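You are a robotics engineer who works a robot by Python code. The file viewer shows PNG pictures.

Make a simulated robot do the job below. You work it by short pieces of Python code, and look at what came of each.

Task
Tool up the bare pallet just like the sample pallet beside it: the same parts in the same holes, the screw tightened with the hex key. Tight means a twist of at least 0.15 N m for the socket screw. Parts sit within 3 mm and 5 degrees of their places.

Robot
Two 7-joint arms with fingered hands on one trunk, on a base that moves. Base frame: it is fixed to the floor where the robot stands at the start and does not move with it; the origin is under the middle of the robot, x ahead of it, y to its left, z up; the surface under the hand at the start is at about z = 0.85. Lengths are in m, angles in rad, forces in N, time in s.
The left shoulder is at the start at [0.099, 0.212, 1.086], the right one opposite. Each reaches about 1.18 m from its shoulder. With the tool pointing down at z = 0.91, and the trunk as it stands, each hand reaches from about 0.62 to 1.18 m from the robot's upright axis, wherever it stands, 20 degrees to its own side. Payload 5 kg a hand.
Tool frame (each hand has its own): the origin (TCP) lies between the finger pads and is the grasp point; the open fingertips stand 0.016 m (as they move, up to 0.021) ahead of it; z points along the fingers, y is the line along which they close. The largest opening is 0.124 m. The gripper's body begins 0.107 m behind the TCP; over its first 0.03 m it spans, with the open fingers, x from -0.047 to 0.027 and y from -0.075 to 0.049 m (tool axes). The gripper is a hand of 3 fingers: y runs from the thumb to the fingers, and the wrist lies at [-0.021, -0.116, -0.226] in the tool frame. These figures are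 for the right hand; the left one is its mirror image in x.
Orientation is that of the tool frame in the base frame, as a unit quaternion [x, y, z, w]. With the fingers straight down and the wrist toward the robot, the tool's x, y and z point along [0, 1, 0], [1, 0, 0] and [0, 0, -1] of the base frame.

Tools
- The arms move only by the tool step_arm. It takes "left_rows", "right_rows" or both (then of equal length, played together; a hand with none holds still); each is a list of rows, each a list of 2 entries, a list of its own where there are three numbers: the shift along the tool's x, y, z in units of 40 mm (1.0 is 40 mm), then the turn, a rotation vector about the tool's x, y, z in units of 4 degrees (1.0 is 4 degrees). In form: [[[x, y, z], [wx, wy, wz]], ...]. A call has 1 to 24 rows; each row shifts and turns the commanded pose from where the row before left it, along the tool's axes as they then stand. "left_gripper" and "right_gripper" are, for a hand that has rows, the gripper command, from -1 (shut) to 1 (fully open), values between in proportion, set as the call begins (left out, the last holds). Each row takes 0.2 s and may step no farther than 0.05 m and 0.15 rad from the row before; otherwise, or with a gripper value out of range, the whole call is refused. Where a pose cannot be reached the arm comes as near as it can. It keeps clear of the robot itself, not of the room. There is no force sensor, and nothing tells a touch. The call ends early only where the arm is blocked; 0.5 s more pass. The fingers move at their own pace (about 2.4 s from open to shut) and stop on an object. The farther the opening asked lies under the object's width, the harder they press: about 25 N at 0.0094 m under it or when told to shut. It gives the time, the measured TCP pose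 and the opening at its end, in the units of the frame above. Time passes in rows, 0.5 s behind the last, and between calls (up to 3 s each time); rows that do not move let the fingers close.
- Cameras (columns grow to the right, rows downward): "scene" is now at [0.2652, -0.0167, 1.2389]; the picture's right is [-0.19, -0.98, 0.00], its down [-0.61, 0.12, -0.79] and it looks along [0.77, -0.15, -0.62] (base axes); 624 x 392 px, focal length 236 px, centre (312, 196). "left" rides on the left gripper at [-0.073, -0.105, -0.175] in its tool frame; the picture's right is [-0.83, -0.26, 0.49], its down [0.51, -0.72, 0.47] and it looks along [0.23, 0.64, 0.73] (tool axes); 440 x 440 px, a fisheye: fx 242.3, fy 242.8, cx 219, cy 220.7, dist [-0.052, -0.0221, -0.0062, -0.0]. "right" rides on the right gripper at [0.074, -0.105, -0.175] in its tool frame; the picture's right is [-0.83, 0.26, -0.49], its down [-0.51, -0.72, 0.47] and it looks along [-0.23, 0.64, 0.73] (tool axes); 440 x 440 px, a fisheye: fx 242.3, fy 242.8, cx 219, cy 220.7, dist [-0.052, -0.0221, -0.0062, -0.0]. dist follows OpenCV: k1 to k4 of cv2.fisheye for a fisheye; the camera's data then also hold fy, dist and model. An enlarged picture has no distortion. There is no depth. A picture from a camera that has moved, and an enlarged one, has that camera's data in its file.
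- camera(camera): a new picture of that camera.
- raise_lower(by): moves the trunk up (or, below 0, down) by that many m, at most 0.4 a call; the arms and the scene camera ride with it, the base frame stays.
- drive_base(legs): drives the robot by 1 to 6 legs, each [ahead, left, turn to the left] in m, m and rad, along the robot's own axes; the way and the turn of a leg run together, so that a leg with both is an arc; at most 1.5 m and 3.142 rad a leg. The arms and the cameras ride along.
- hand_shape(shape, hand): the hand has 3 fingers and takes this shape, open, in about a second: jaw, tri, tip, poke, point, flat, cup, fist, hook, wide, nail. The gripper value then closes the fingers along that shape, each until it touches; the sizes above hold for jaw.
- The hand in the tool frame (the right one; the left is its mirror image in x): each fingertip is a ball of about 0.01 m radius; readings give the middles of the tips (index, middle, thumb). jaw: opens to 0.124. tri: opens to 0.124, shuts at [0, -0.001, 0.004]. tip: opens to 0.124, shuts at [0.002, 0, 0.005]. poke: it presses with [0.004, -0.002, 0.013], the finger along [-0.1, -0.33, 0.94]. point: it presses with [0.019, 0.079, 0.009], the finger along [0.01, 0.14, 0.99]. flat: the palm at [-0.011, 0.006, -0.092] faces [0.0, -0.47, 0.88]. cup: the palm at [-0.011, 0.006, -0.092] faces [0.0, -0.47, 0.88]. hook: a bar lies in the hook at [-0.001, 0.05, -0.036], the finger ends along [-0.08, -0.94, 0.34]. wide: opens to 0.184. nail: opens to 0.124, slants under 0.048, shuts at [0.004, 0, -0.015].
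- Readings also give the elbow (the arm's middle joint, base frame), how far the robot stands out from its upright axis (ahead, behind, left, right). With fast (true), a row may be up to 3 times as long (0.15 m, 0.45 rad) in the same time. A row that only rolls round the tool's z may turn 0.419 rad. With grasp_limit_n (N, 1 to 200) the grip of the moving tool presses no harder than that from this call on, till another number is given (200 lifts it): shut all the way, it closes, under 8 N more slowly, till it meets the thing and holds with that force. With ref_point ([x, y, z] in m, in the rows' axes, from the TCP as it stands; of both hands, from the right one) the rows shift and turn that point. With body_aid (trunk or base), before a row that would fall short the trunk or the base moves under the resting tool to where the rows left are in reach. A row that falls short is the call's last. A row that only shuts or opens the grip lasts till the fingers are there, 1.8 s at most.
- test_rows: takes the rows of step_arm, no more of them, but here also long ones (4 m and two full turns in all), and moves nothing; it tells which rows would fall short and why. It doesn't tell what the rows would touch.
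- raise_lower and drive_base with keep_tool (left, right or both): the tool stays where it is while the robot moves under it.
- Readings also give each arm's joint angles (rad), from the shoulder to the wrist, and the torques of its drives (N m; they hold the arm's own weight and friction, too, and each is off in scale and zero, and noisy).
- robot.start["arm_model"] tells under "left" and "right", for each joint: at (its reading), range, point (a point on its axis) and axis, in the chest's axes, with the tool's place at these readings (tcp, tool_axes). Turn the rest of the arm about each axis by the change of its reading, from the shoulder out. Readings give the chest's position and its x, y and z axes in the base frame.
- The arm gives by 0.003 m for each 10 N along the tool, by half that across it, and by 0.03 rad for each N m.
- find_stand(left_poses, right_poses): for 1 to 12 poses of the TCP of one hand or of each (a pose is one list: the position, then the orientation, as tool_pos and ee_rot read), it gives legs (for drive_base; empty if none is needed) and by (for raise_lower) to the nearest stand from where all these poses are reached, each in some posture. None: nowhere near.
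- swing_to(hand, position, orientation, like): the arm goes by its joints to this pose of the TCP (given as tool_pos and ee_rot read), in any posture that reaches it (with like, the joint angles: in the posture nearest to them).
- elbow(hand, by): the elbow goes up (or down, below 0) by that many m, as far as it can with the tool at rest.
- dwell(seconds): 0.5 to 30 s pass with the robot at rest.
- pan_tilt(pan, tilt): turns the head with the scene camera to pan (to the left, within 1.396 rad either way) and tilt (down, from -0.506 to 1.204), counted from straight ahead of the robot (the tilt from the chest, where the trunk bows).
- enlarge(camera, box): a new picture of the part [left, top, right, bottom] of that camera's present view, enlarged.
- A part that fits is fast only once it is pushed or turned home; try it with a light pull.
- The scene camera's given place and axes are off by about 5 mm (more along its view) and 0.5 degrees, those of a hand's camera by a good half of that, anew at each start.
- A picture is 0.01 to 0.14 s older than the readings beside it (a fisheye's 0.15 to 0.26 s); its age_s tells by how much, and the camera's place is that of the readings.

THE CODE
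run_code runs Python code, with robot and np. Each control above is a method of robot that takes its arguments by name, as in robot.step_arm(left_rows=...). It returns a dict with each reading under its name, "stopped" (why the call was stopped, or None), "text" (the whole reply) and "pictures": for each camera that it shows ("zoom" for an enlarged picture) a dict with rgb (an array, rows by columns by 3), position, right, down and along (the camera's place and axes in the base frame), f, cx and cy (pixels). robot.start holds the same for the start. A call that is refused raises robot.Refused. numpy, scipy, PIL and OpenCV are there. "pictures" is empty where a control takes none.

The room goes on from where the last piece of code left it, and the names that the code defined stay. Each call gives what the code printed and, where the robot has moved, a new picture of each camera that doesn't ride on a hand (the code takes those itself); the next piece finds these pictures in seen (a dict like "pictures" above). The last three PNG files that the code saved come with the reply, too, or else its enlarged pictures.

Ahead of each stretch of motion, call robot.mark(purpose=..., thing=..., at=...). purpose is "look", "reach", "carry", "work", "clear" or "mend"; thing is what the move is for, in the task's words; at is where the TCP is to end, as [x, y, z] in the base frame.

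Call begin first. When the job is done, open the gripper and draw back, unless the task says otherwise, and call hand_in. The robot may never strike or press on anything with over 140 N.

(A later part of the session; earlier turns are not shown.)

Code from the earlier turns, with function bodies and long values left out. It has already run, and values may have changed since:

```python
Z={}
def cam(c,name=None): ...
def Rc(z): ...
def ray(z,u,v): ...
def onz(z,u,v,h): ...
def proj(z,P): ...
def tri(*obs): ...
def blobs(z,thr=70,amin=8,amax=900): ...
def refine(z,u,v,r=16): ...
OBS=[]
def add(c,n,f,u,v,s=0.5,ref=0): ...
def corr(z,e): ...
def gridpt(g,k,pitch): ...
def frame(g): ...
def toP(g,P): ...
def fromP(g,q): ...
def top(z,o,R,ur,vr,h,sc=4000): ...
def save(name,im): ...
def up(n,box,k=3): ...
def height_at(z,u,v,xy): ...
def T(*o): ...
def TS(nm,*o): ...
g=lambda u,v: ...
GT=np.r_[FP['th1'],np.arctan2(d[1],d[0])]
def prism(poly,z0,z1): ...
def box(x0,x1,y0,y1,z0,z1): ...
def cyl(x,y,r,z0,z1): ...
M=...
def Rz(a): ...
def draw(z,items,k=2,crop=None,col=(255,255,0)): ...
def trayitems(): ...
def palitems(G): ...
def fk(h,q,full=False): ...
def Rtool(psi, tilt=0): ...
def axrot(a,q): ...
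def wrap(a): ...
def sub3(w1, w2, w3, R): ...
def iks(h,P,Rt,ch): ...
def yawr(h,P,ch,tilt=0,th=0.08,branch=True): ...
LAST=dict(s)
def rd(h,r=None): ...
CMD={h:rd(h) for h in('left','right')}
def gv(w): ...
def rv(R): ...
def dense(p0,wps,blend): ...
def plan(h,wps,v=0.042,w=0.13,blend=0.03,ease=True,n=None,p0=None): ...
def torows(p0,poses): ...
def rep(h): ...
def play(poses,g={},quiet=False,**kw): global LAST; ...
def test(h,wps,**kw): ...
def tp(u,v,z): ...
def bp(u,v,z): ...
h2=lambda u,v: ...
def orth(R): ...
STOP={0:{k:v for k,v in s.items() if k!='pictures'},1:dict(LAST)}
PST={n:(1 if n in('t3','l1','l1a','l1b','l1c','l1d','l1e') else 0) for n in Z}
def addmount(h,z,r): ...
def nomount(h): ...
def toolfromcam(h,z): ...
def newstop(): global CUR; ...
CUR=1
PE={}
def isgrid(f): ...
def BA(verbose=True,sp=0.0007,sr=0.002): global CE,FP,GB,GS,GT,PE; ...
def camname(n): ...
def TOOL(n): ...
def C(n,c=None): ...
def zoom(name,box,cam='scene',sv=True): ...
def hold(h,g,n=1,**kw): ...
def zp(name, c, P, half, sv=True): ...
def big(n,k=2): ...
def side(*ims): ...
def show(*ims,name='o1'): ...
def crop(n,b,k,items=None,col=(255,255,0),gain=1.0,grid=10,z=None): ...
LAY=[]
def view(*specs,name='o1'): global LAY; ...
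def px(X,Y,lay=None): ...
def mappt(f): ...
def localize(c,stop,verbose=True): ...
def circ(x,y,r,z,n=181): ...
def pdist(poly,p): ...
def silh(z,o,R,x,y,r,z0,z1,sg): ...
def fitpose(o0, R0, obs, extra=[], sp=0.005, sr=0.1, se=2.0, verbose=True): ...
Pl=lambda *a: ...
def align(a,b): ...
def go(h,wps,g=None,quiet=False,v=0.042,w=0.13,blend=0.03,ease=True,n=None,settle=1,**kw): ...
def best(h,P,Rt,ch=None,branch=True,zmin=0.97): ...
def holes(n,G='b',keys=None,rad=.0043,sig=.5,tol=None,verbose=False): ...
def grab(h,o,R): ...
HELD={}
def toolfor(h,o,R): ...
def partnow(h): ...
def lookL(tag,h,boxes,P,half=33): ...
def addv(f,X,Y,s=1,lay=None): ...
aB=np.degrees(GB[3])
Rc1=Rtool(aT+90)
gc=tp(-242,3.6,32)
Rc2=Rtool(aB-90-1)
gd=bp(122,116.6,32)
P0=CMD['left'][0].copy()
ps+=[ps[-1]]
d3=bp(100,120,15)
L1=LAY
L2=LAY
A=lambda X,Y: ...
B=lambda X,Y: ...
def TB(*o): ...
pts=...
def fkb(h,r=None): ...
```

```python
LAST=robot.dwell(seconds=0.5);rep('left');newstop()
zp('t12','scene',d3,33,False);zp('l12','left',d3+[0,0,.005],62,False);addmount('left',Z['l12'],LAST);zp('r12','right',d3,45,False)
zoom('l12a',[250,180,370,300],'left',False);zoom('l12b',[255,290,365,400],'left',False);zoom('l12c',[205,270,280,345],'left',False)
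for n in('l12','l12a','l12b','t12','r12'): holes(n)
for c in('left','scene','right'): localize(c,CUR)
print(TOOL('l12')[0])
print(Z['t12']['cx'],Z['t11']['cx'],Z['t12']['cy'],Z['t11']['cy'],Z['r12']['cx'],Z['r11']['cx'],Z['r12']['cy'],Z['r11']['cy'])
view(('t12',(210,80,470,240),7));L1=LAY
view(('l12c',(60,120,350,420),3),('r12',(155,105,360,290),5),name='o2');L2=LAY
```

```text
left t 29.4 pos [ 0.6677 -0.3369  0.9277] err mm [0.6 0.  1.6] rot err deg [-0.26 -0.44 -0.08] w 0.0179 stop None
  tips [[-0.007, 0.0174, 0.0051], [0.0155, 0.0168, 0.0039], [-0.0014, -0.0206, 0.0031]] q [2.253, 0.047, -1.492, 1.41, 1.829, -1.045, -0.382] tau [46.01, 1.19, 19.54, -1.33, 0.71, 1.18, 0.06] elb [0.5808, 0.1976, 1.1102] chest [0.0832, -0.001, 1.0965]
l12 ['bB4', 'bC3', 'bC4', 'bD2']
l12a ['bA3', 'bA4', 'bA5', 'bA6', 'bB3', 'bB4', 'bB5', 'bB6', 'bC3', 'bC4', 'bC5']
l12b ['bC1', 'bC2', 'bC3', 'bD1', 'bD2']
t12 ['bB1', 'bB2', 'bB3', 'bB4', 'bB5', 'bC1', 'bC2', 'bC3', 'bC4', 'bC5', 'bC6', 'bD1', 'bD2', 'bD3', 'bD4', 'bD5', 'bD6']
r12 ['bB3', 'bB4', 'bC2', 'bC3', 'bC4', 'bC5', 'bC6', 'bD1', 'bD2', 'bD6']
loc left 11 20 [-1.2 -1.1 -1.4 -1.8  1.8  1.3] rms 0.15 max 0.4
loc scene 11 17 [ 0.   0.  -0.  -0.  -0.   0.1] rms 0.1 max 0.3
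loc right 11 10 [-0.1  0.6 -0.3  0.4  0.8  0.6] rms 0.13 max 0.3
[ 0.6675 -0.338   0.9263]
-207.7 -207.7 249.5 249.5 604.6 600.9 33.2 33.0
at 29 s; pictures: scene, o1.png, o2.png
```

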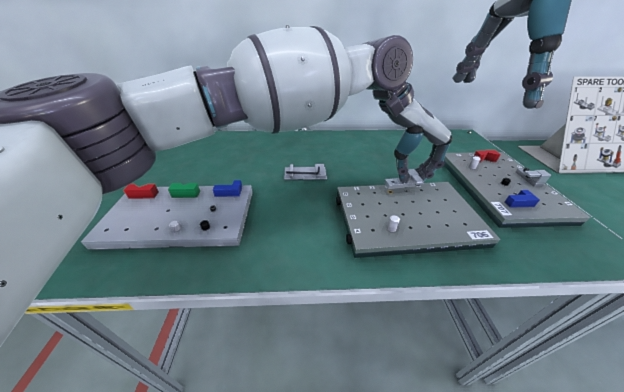

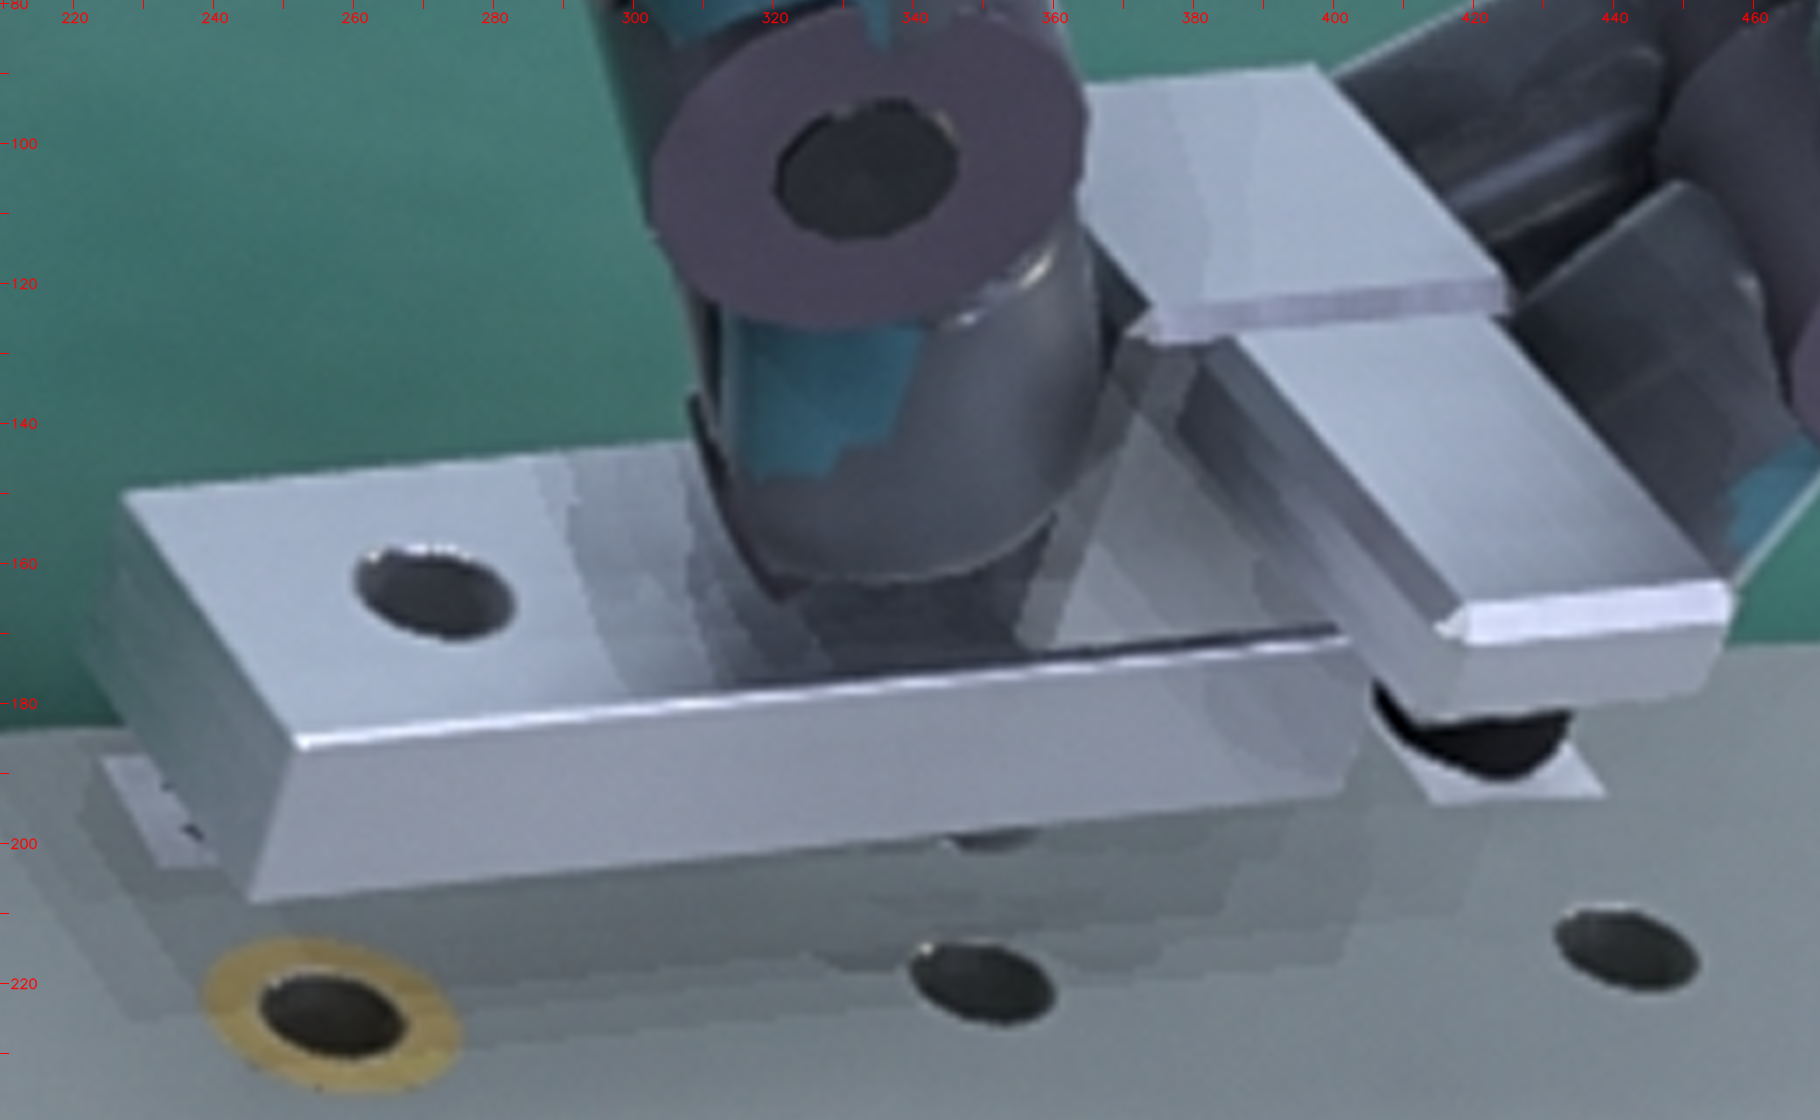

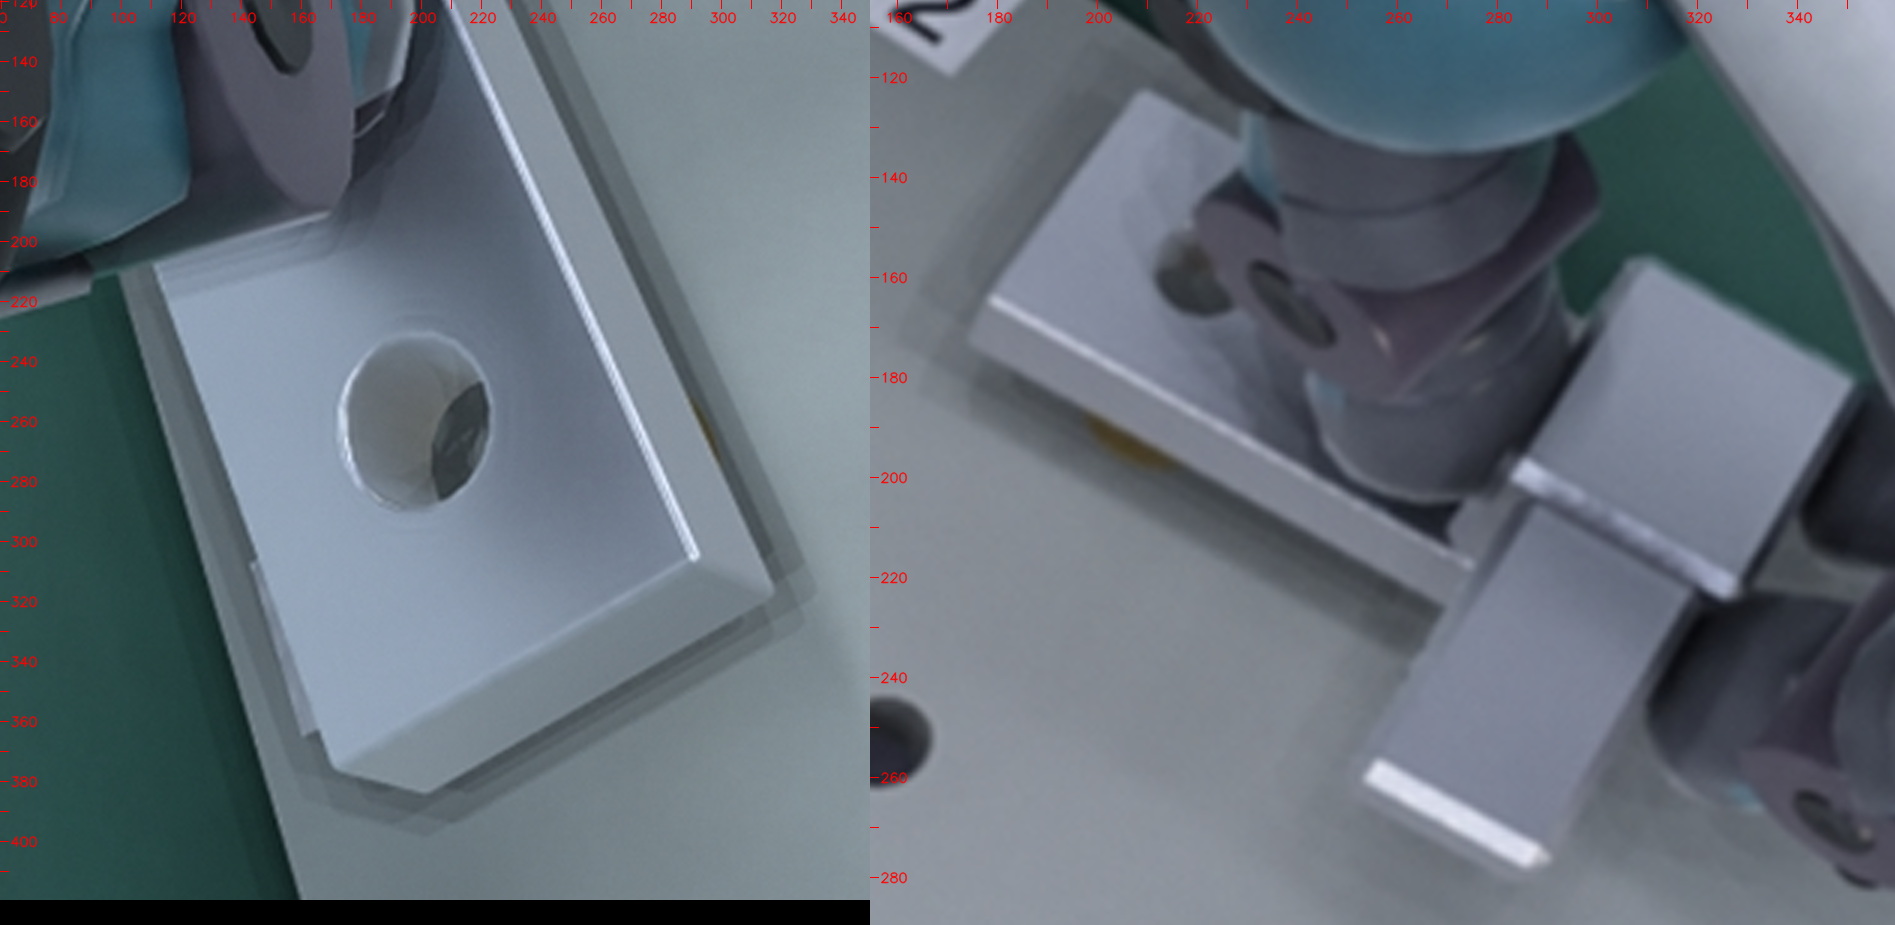

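```python
OBS[:]=[o for o in OBS if PST[o[1]]!=10 and not(isinstance(o[2],tuple) and o[2][2]==7 and o[0]=='scene')]
BA(False,sp=.001,sr=.003)
pts={'hole':[A(434,594),B(416,422),None],'near top':[A(298,742),B(697,558),B(990,298)],'far top':[A(122,494),B(333,768),B(1143,88)],'near bot':[A(249,903),B(774,593),B(968,340)],
 'tower far':[A(1315,65),None,B(1855,381)],'tower nl':[A(1147,327),None,B(1518,468)],'arm l':[A(1452,625),None,B(1370,768)],'arm r':[A(1733,597),None,B(1542,853)]}
for k,(a,b,c) in pts.items():
    print(k,'scene+left',TB(a,b) if b else None,'scene+right',TB(a,c) if c else None)
# clamp frame: x toward the free end from the post, y toward the arm
obs=[(('p',(0,0,12)),[A(434,594),B(416,422)]),
(lambda e:('l',(13,e[0],11.8),(-54,e[0],11.8)),[A(310,743),A(700,704),A(1000,673),A(1330,641),B(693,548),B(580,290),B(455,10),B(1000,302),B(1200,412),B(1465,563)]),
(lambda e:('l',(13,e[0]+.2,0),(-54,e[0]+.2,0)),[A(260,902),A(700,857),A(1330,791),B(770,585),B(650,305),B(520,10),B(980,347),B(1200,470),B(1440,607)]),
(lambda e:('l',(13,-e[0],12),(-54,-e[0],12)),[A(135,493),A(400,466),A(680,439),B(330,760),B(240,495),B(165,290),B(1160,94),B(1230,130)]),
(lambda e:('l',(e[1],-11,12),(e[1],11,12)),[A(135,510),A(290,735),B(345,765),B(520,662),B(690,562),B(1135,95),B(995,290)]),
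(lambda e:('l',(e[1],-11,0),(e[1],11,0)),[B(435,790),B(600,695),B(765,598)]),
(lambda e:('p',(e[2],e[3],35)),[A(1452,625),B(1370,768)]),
(lambda e:('p',(e[4],e[5],35)),[A(1147,327),B(1518,468)]),
(lambda e:('c',-40,0,4,-e[6]),[A(950,840),A(985,851),A(1025,843)])]
RcP=frame(GB)[1]@Rz(np.pi)
o,R,ex=fitpose(bp(80,120,17),RcP,obs,[11.3,13.3,-34.7,39.3,-31.7,10.3,9.5],se=.7)
print('hole',toP(GB,o)*1000,'peg tip',toP(GB,o+R@[-.04,0,-.0095])*1000,'rot(u,v,z)',np.degrees(rv(frame(GB)[1].T@R@Rz(np.pi))))
M['clamp']=box(-54,13.3,-11.4,11.4,0,12)+box(-53.5,-31,-11,11,12,35.7)+box(-52,-34,11,40,28,35.7)+cyl(0,0,4.5,12,12)+cyl(-40,0,4,-9.5,-9.5)
it=[(M['clamp'],o,R)]
view(('t12',(210,80,470,240),4,it),('l12',(100,0,320,340),4,it))
```

```text
hole scene+left (array([ 78.5, 119.3,  31.5]), [0.0, 0.0]) scene+right None
near top scene+left (array([ 65.9, 106.6,  31.2]), [0.0002, 0.0002]) scene+right (array([ 65.8, 106.5,  31.4]), [0.0002, 0.0002])
far top scene+left (array([ 64.1, 130.5,  31.3]), [0.0, 0.0]) scene+right (array([ 63.8, 130.1,  31.7]), [0.0001, 0.0001])
near bot scene+left (array([ 65.5, 106.7,  19.7]), [0.0003, 0.0003]) scene+right (array([ 65.5, 106.6,  20. ]), [0.0003, 0.0003])
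tower far scene+left None scene+right (array([130.4, 133.3,  55.4]), [0.0003, 0.0003])
tower nl scene+left None scene+right (array([111. , 110.3,  54.1]), [0.0003, 0.0003])
arm l scene+left None scene+right (array([115.9,  82.4,  53.8]), [0.0002, 0.0002])
arm r scene+left None scene+right (array([131.7,  83.6,  54.1]), [0.0001, 0.0001])
fit o [ 0.6746 -0.2936  0.8961] d mm [-0.6  1.8  2.9] rot deg [ 0.6 -0.6  3.8] ex [ 11.8  13.8 -34.7  39.1 -31.6  10.8  12.9] sd [0.11 0.14 0.17] [0.3 0.4 0.2] 
 res [-0.2 -0.5  0.1 -0.1 -1.3 -0.3  0.6  1.3  0.  -0.8 -1.   0.5  0.8  0.3 -0.   1.1  2.9  2.2 -0.6 -2.5  1.1  1.   0.4 -0.8  0.1  0.8  1.  -0.8 -0.6
  0.7  1.5 -0.3 -0.  -0.1  0.5  1.  -0.6  0.6 -0.7 -0.6  0.1  0.8 -0.1 -0.4 -0.6  0.7 -0.1 -0.2 -1.   0.4  0.9 -2.8]
hole [ 78.2379 119.2395  19.8586] peg tip [118.0365 121.9453   9.9089] rot(u,v,z) [0.5103 0.6629 3.7597]
at 29 s; pictures: o1.png
```

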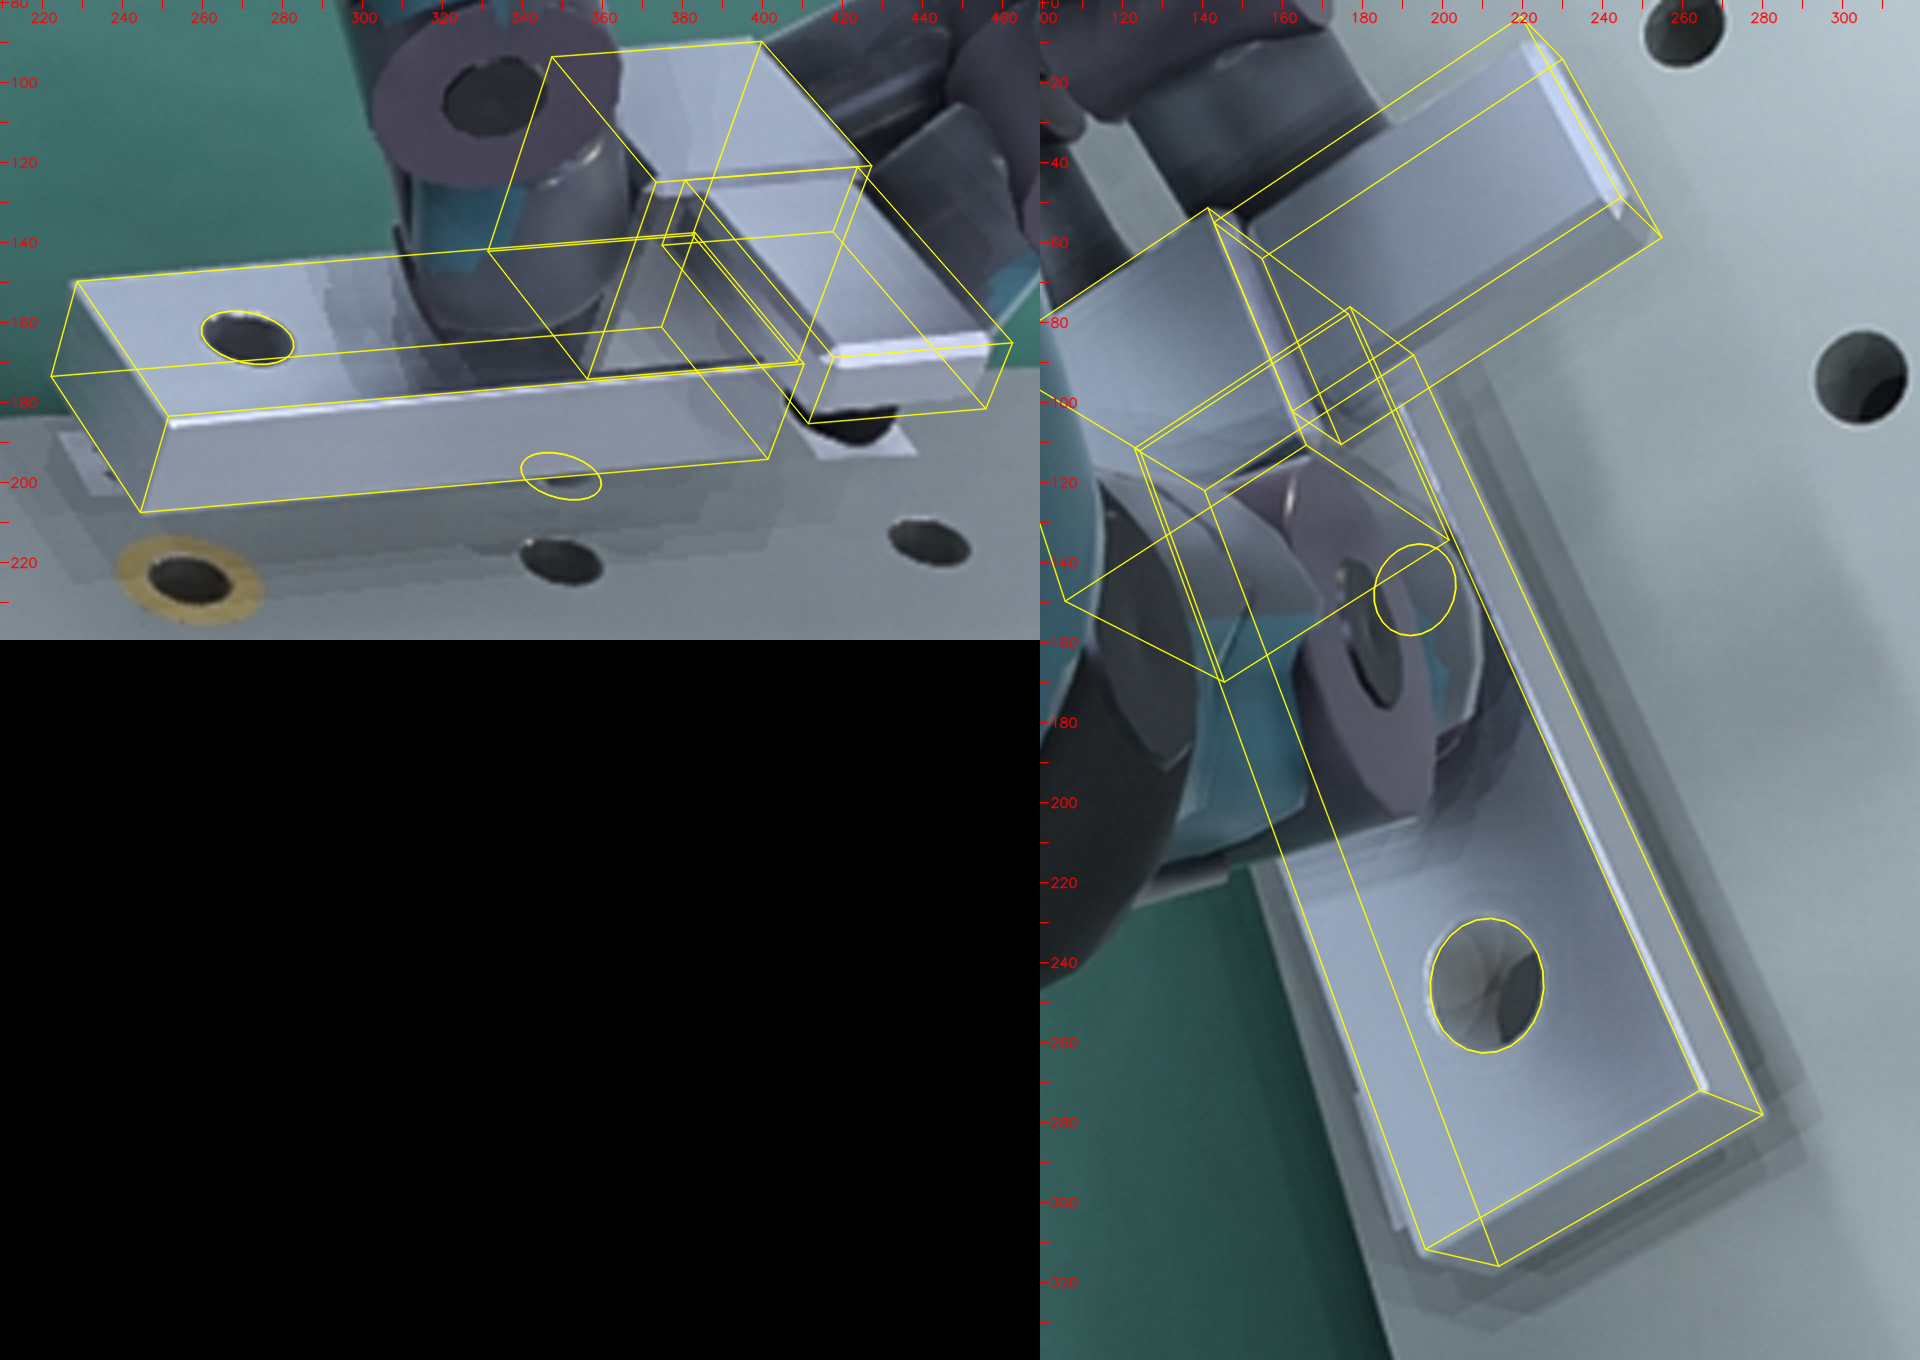

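```python
obs=obs[:-1]
o,R,ex=fitpose(bp(80,120,17),RcP,obs,[11.8,13.8,-34.7,39.3,-31.7,10.6],se=.7)
RcP=frame(GB)[1]@Rz(np.pi)
print('hole',toP(GB,o)*1000,'peg tip',toP(GB,o+R@[-.04,0,-.009])*1000,'rot(u,v,z)',np.degrees(rv(frame(GB)[1].T@R@Rz(np.pi))))
M['clamp']=box(-54,14,-12,12,0,12)+box(-53.5,-30.5,-11.5,11.5,12,36)+box(-51,-33,11.5,40,28,36)+cyl(0,0,4.5,12,12)+cyl(-40,0,4,-9,-9)
CMD['left']=TOOL('l12');grab('left',o,R)
go('left',[toolfor('left',bp(80,120,12),RcP)],v=.003,w=.025,settle=2)
def look(tag,h,boxes,P,half=33,hh=62,other=None):
    c=h[0];zp('t'+tag,'scene',P,half,False);zp(c+tag,h,P+[0,0,.005],hh,False);addmount(h,Z[c+tag],LAST);holes(c+tag)
    for i,b in enumerate(boxes): zoom(c+tag+'abcdef'[i],b,h,False);holes(c+tag+'abcdef'[i])
    holes('t'+tag);localize(h,CUR)
    if any(o[1]=='t'+tag for o in OBS): localize('scene',CUR)
    if other: zp(other[0]+tag,other,P,45,False);holes(other[0]+tag);localize(other,CUR)
    P,R=TOOL(c+tag);print('tool vs cmd',((P-CMD[h][0])*1000).round(1),np.degrees(rv(R@CMD[h][1].T)).round(2))
look('13','left',[[250,180,370,300],[255,290,365,400]],d3)
P,Rt=TOOL('l13');o,R=P+Rt@HELD['left'][0],Rt@HELD['left'][1]
print('hole',toP(GB,o)*1000,'peg tip',toP(GB,o+R@[-.04,0,-.009])*1000,'rot(u,v,z)',np.degrees(rv(frame(GB)[1].T@R@Rz(np.pi))))
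it=[(M['clamp'],o,R)]
view(('t13',(210,90,470,250),4,it),('l13',(100,0,320,340),4,it))
```

```text
fit o [ 0.6747 -0.2936  0.8962] d mm [-0.5  1.8  2.9] rot deg [ 0.5 -0.7  3.8] ex [ 11.8  13.8 -34.7  39.  -31.6  10.8] sd [0.11 0.14 0.17] [0.4 0.4 0.2] 
 res [-0.2 -0.6  0.1 -0.1 -1.2 -0.3  0.5  1.1  0.1 -0.8 -1.1  0.5  0.8  0.2 -0.   1.   2.7  2.2 -0.7 -2.7  1.1  0.9  0.2 -0.8 -0.   0.7  1.  -0.9 -0.7
  0.7  1.5 -0.4  0.  -0.   0.5  1.  -0.6  0.6 -0.7 -0.6  0.1  0.8  0.  -0.4 -0.6  0.9 -0.1 -0.3 -0.9]
hole [ 78.2366 119.2607  19.8956] peg tip [118.0468 122.0142  10.4845] rot(u,v,z) [0.6717 0.6132 3.7971]
left t 30.8 pos [ 0.6654 -0.338   0.9193] err mm [ 0.  -0.1 -0.2] rot err deg [ 0.27  0.12 -0.07] w 0.0179 stop None
  tips [[-0.007, 0.0174, 0.0051], [0.0155, 0.0168, 0.0039], [-0.0014, -0.0206, 0.0031]] q [2.222, 0.038, -1.473, 1.386, 1.861, -1.077, -0.471] tau [46.15, -0.12, 19.55, 0.06, 0.78, 1.21, -0.05] elb [0.5797, 0.1958, 1.0983] chest [0.0831, -0.0009, 1.0964]
l13 ['bB4', 'bC3', 'bC4', 'bD2']
l13a ['bA3', 'bA4', 'bA5', 'bA6', 'bB3', 'bB4', 'bB5', 'bB6', 'bC3', 'bC4']
l13b ['bC1', 'bC2', 'bC3', 'bD1', 'bD2']
t13 ['bB2', 'bB3', 'bB4', 'bB5', 'bC1', 'bC2', 'bC3', 'bC4', 'bC5', 'bC6', 'bD1', 'bD2', 'bD5', 'bD6']
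loc left 12 19 [-1.6  0.7 -0.5 -0.2  1.1  0.4] rms 0.15 max 0.4
loc scene 12 14 [ 0.  0.  0.  0. -0. -0.] rms 0.08 max 0.2
tool vs cmd [-1.1  0.7 -0.5] [0.17 0.15 0.01]
hole [ 79.3647 118.7153  11.643 ] peg tip [119.34   118.6924   2.5341] rot(u,v,z) [-0.1685  0.1562  0.0053]
at 31 s; pictures: scene, o1.png
```

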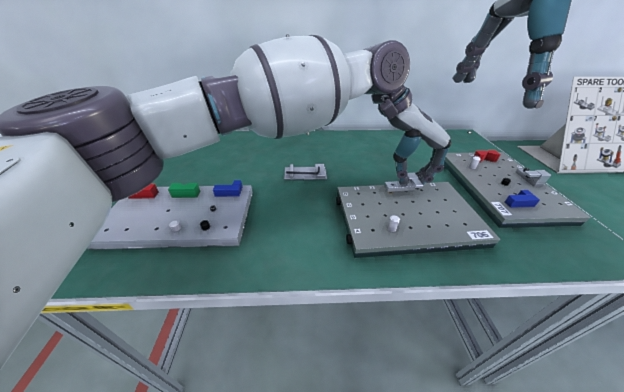

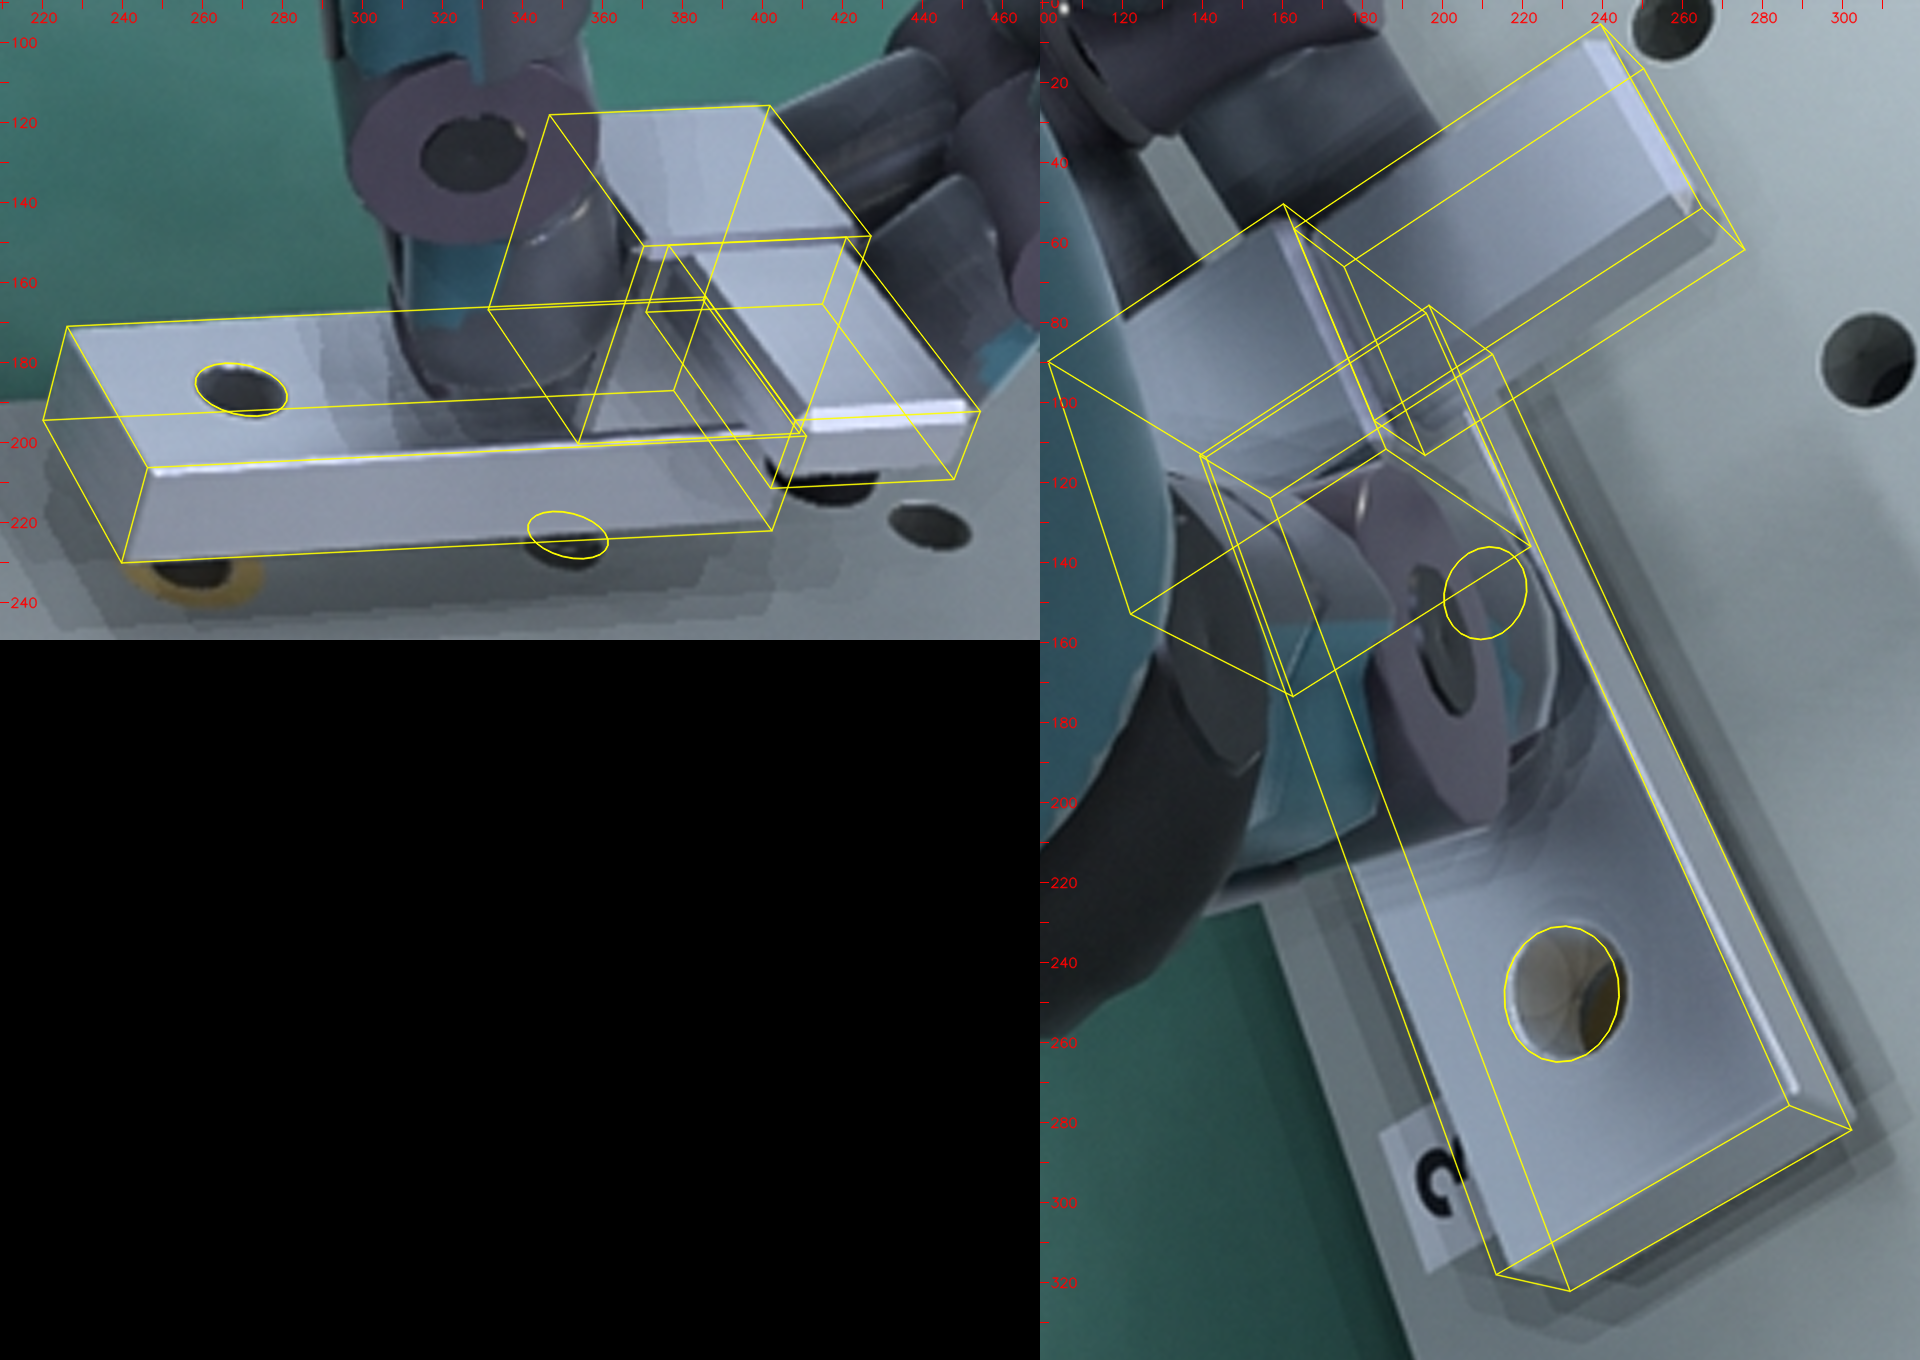

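```python
NM={h:nomount(h) for h in('left','right')}
def nomount(h): return NM[h]
CMD['left']=TOOL('l13')
ps=[toolfor('left',bp(79.9,120.1,z),RcP) for z in(11,10,9,7.5,5.5,3,1,-.7,-.7,-.7)]
robot.mark(purpose='carry',thing='clamp',at=ps[-1][0].tolist())
play({'left':ps});newstop()
look('14','left',[[250,180,370,300],[255,290,365,400]],d3)
it=[(M['clamp'],bp(80,120,0),RcP)]
zoom('l14c',[205,270,280,345],'left',False)
view(('t14',(200,110,460,270),4,it),('l14c',(60,120,350,420),3,it+[(cyl(0,0,4.2,0,0),bp(80,120,0),RcP)]))
```

```text
left t 32.9 pos [ 0.6665 -0.3376  0.9084] err mm [1.  0.2 1.6] rot err deg [0.16 0.24 0.04] w 0.0183 stop None
  tips [[-0.007, 0.0174, 0.0051], [0.0155, 0.0168, 0.0039], [-0.0014, -0.0206, 0.0031]] q [2.206, 0.038, -1.478, 1.386, 1.848, -1.068, -0.475] tau [43.75, -0.24, 18.15, -0.4, 0.62, 0.98, 0.05] elb [0.5775, 0.1946, 1.0907] chest [0.0828, -0.0009, 1.0965]
l14 ['bC3', 'bC4', 'bD3']
l14a ['bA3', 'bA4', 'bA5', 'bB3', 'bB4', 'bB5', 'bB6', 'bC3', 'bC4']
l14b ['bC1', 'bC2', 'bC3', 'bD1', 'bD2']
t14 ['bB2', 'bB3', 'bB4', 'bB5', 'bC1', 'bC2', 'bC3', 'bC4', 'bC5', 'bC6', 'bD1', 'bD2', 'bD6']
loc left 13 17 [-1.2  1.2 -0.6 -1.   2.8  0.9] rms 5.65 max 29.6
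loc scene 13 13 [ 0.  0.  0.  0. -0. -0.] rms 0.08 max 0.2
tool vs cmd [-0.1 -0.1  0.4] [0.18 0.24 0.04]
at 33 s; pictures: scene, o1.png
```

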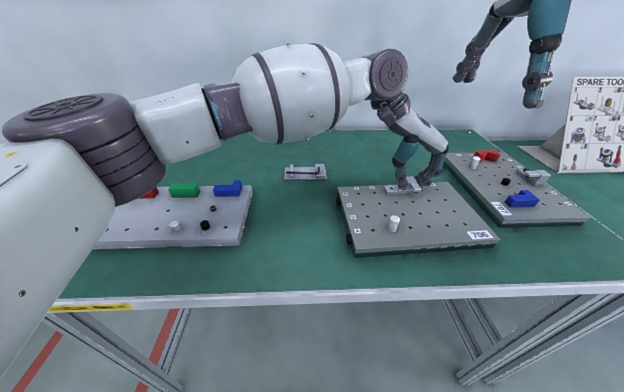

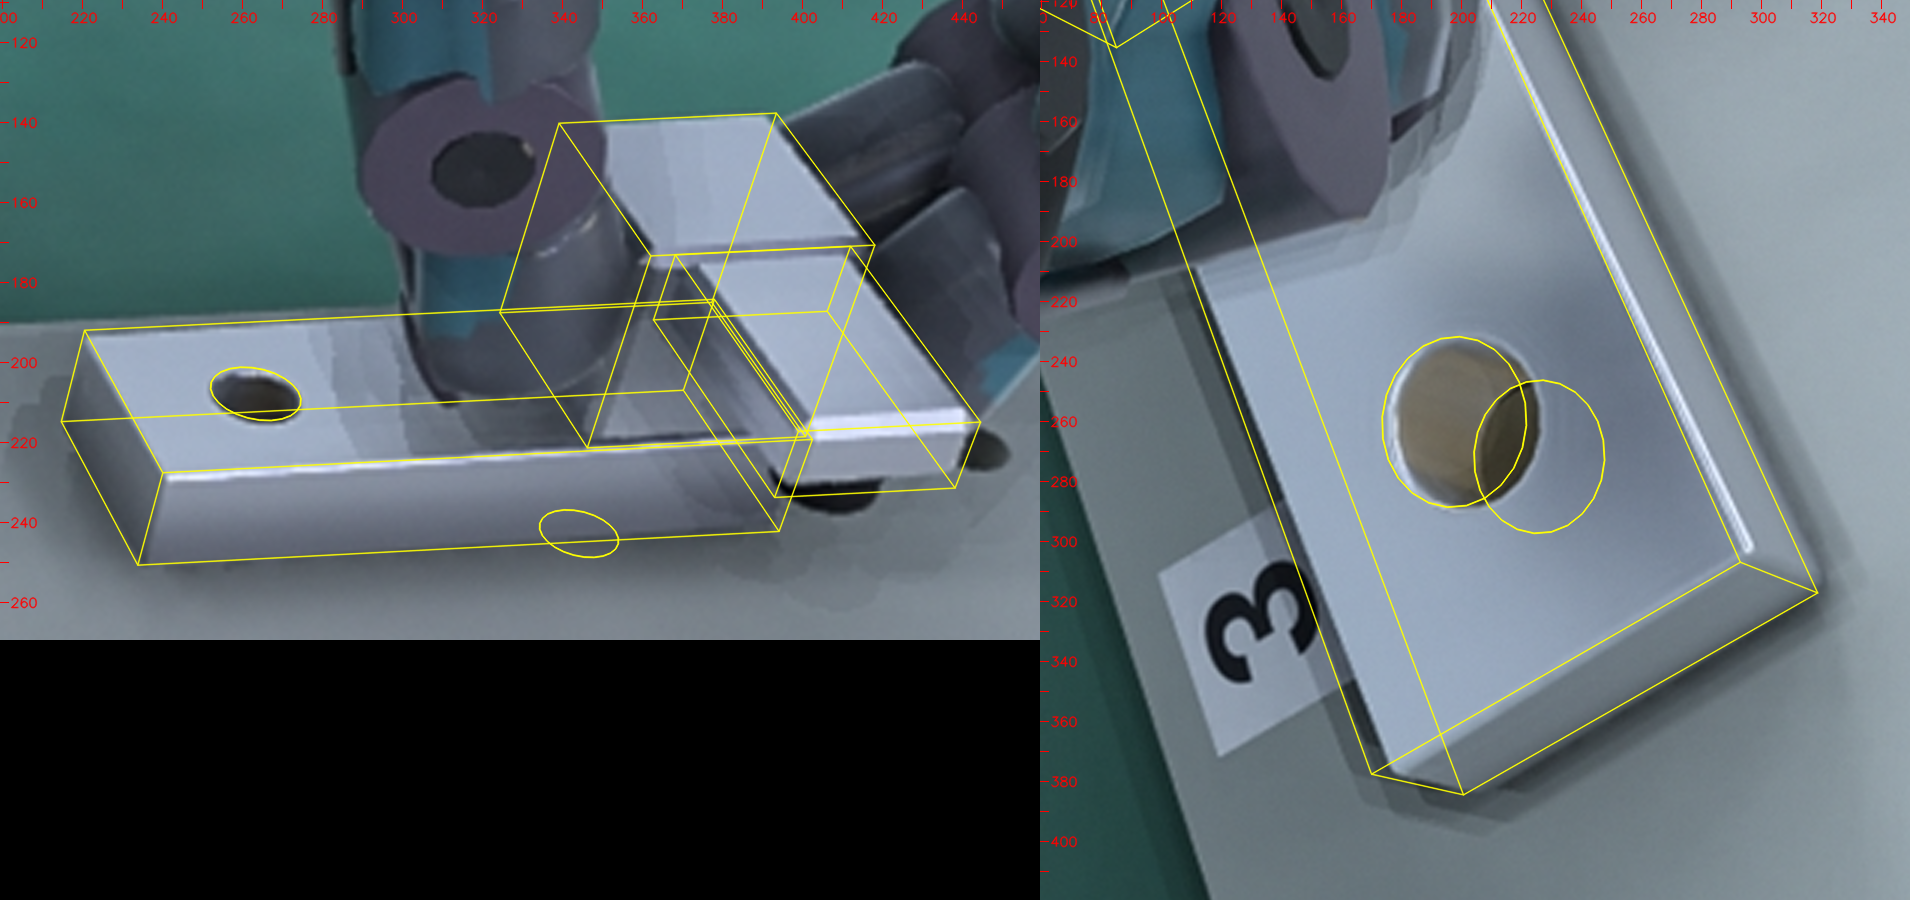

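```python
OBS[:]=[o for o in OBS if not(o[1]=='l14' and o[2]=='bD3')]
localize('left',CUR)
view(('l14c',(140,200,260,320),7),('t14',(235,185,295,235),12))
```

```text
loc left 13 16 [-1.2  1.2 -0.5 -1.   1.4  0.8] rms 0.15 max 0.4
at 33 s; pictures: o1.png
```

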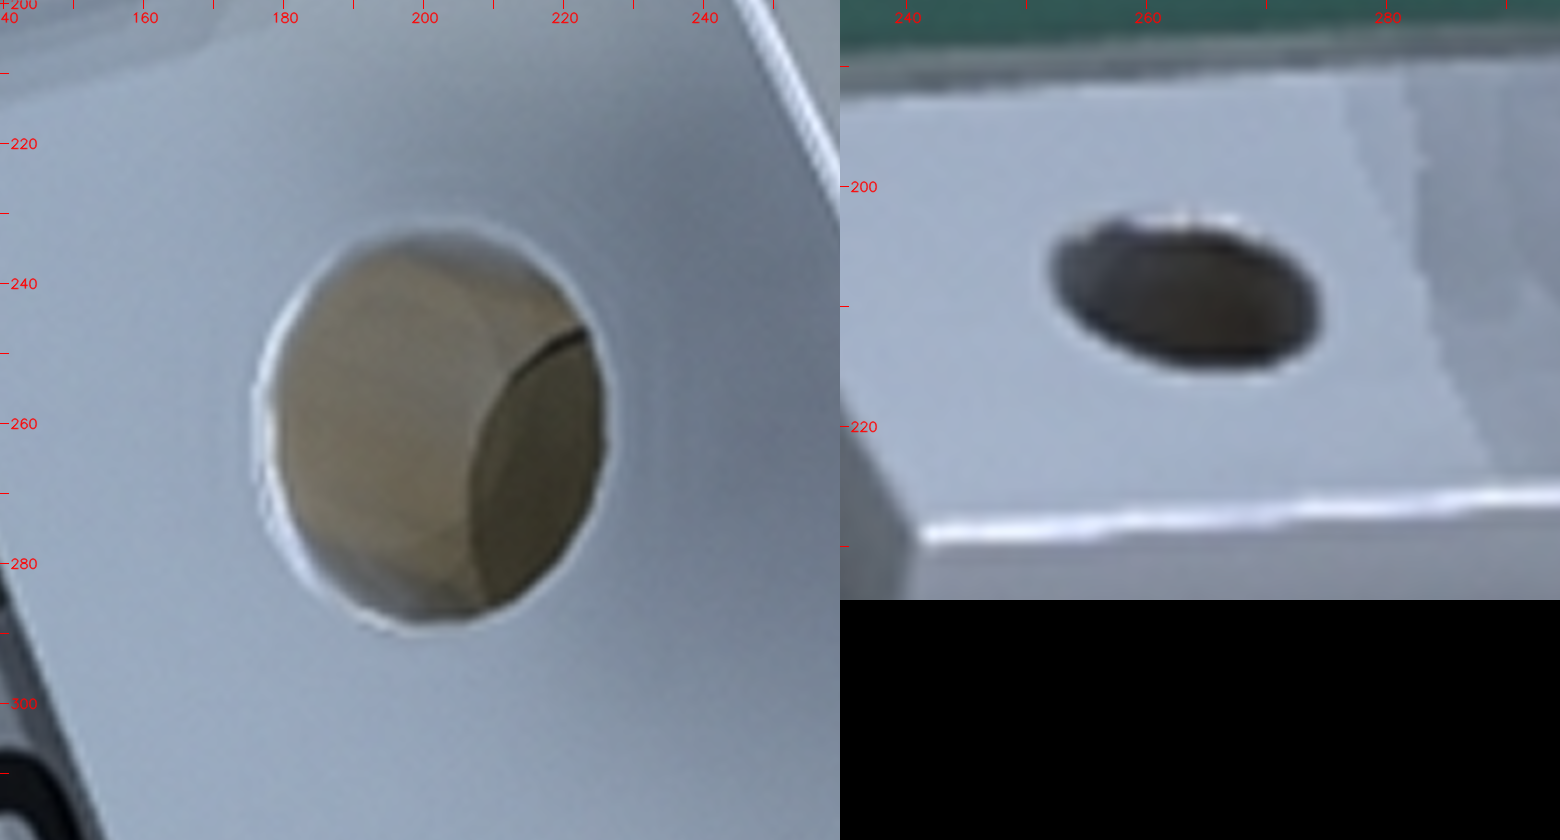

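```python
print(TB(px(436,425),px(1186,296)),toP(GB,onz(C('l14c'),*px(436,425)[1:],GB[2]+.0118))*1000,toP(GB,onz(C('t14'),*px(1186,296)[1:],GB[2]+.0118))*1000)
```

```text
(array([ 79.7, 119.3,  11.9]), [0.0001, 0.0001]) [ 79.6839 119.3717  11.8   ] [ 79.809  119.4153  11.8   ]
at 33 s; pictures: none, as the robot has not moved
```

```python
P,R=CMD['left'];piv=bp(120,120,0);dR=Rz(np.radians(-.9))
P2=piv+dR@(P-piv)+[0,0,.0004]
robot.mark(purpose='carry',thing='clamp',at=P2.tolist())
play({'left':[(P2,dR@R)]},quiet=True)
robot.mark(purpose='clear',thing='clamp',at=(P2+[0,0,.05]).tolist())
hold('left',gv(.040),quiet=True)
aT=np.degrees(GT[3]);aB=np.degrees(GB[3])
Rr1=Rtool(aT);gr=tp(-216,111,21)
robot.mark(purpose='reach',thing='red V-block',at=gr.tolist())
P0,R0=CMD['left']
go('left',[(P0+[0,0,.055],R0),((P0+gr)/2+[0,0,.09],Rtool(-50)),(gr+[0,-.01,.06],Rr1),(gr+[0,0,.033],Rr1)],settle=3,blend=.025)
zp('t15','scene',gr,36,False);zp('l15','left',gr,55,False);cam('left','l15f');PST['l15f']=CUR
zp('t15p','scene',d3,33,False);zp('r15','right',d3,36,False)
view(('t15',(100,50,560,392),2,trayitems()),('l15',(0,0,440,440),2,trayitems()));view(('l15f',(0,0,440,440),2),name='o2')
holes('t15p');holes('r15');localize('scene',CUR);localize('right',CUR)
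it=[(M['clamp'],bp(80,120,0),RcP)]
view(('t15p',(200,110,460,270),4,it),('r15',(130,100,360,330),4,it),name='o3')
```

```text
left t 39.2 pos [0.7788 0.288  0.9244] err mm [ 0.9 -1.  -1.2] rot err deg [-0.25 -0.06 -0.06] w 0.0407 stop None
  tips [[-0.0097, 0.0298, 0.0048], [0.015, 0.0286, 0.0043], [0.0004, -0.0308, 0.003]] q [2.412, 1.108, -1.702, 1.929, 1.257, -1.093, 0.754] tau [35.28, -6.59, 19.09, -3.22, -0.6, 0.99, -0.04] elb [0.3386, 0.6231, 1.135] chest [0.0823, -0.0004, 1.1001]
t15p ['bB2', 'bB3', 'bB4', 'bB5', 'bC1', 'bC2', 'bC3', 'bC4', 'bC5', 'bC6', 'bD1', 'bD2', 'bD6']
r15 ['bB3', 'bC3', 'bC4', 'bC5', 'bD2', 'bD3', 'bD5']
loc scene 14 13 [-0.   0.   0.   0.   0.  -0.1] rms 0.06 max 0.1
loc right 14 7 [ 0.   0.4 -0.3  0.3  1.2  0.8] rms 7.45 max 25.1
at 39 s; pictures: scene, o1.png, o2.png, o3.png
```

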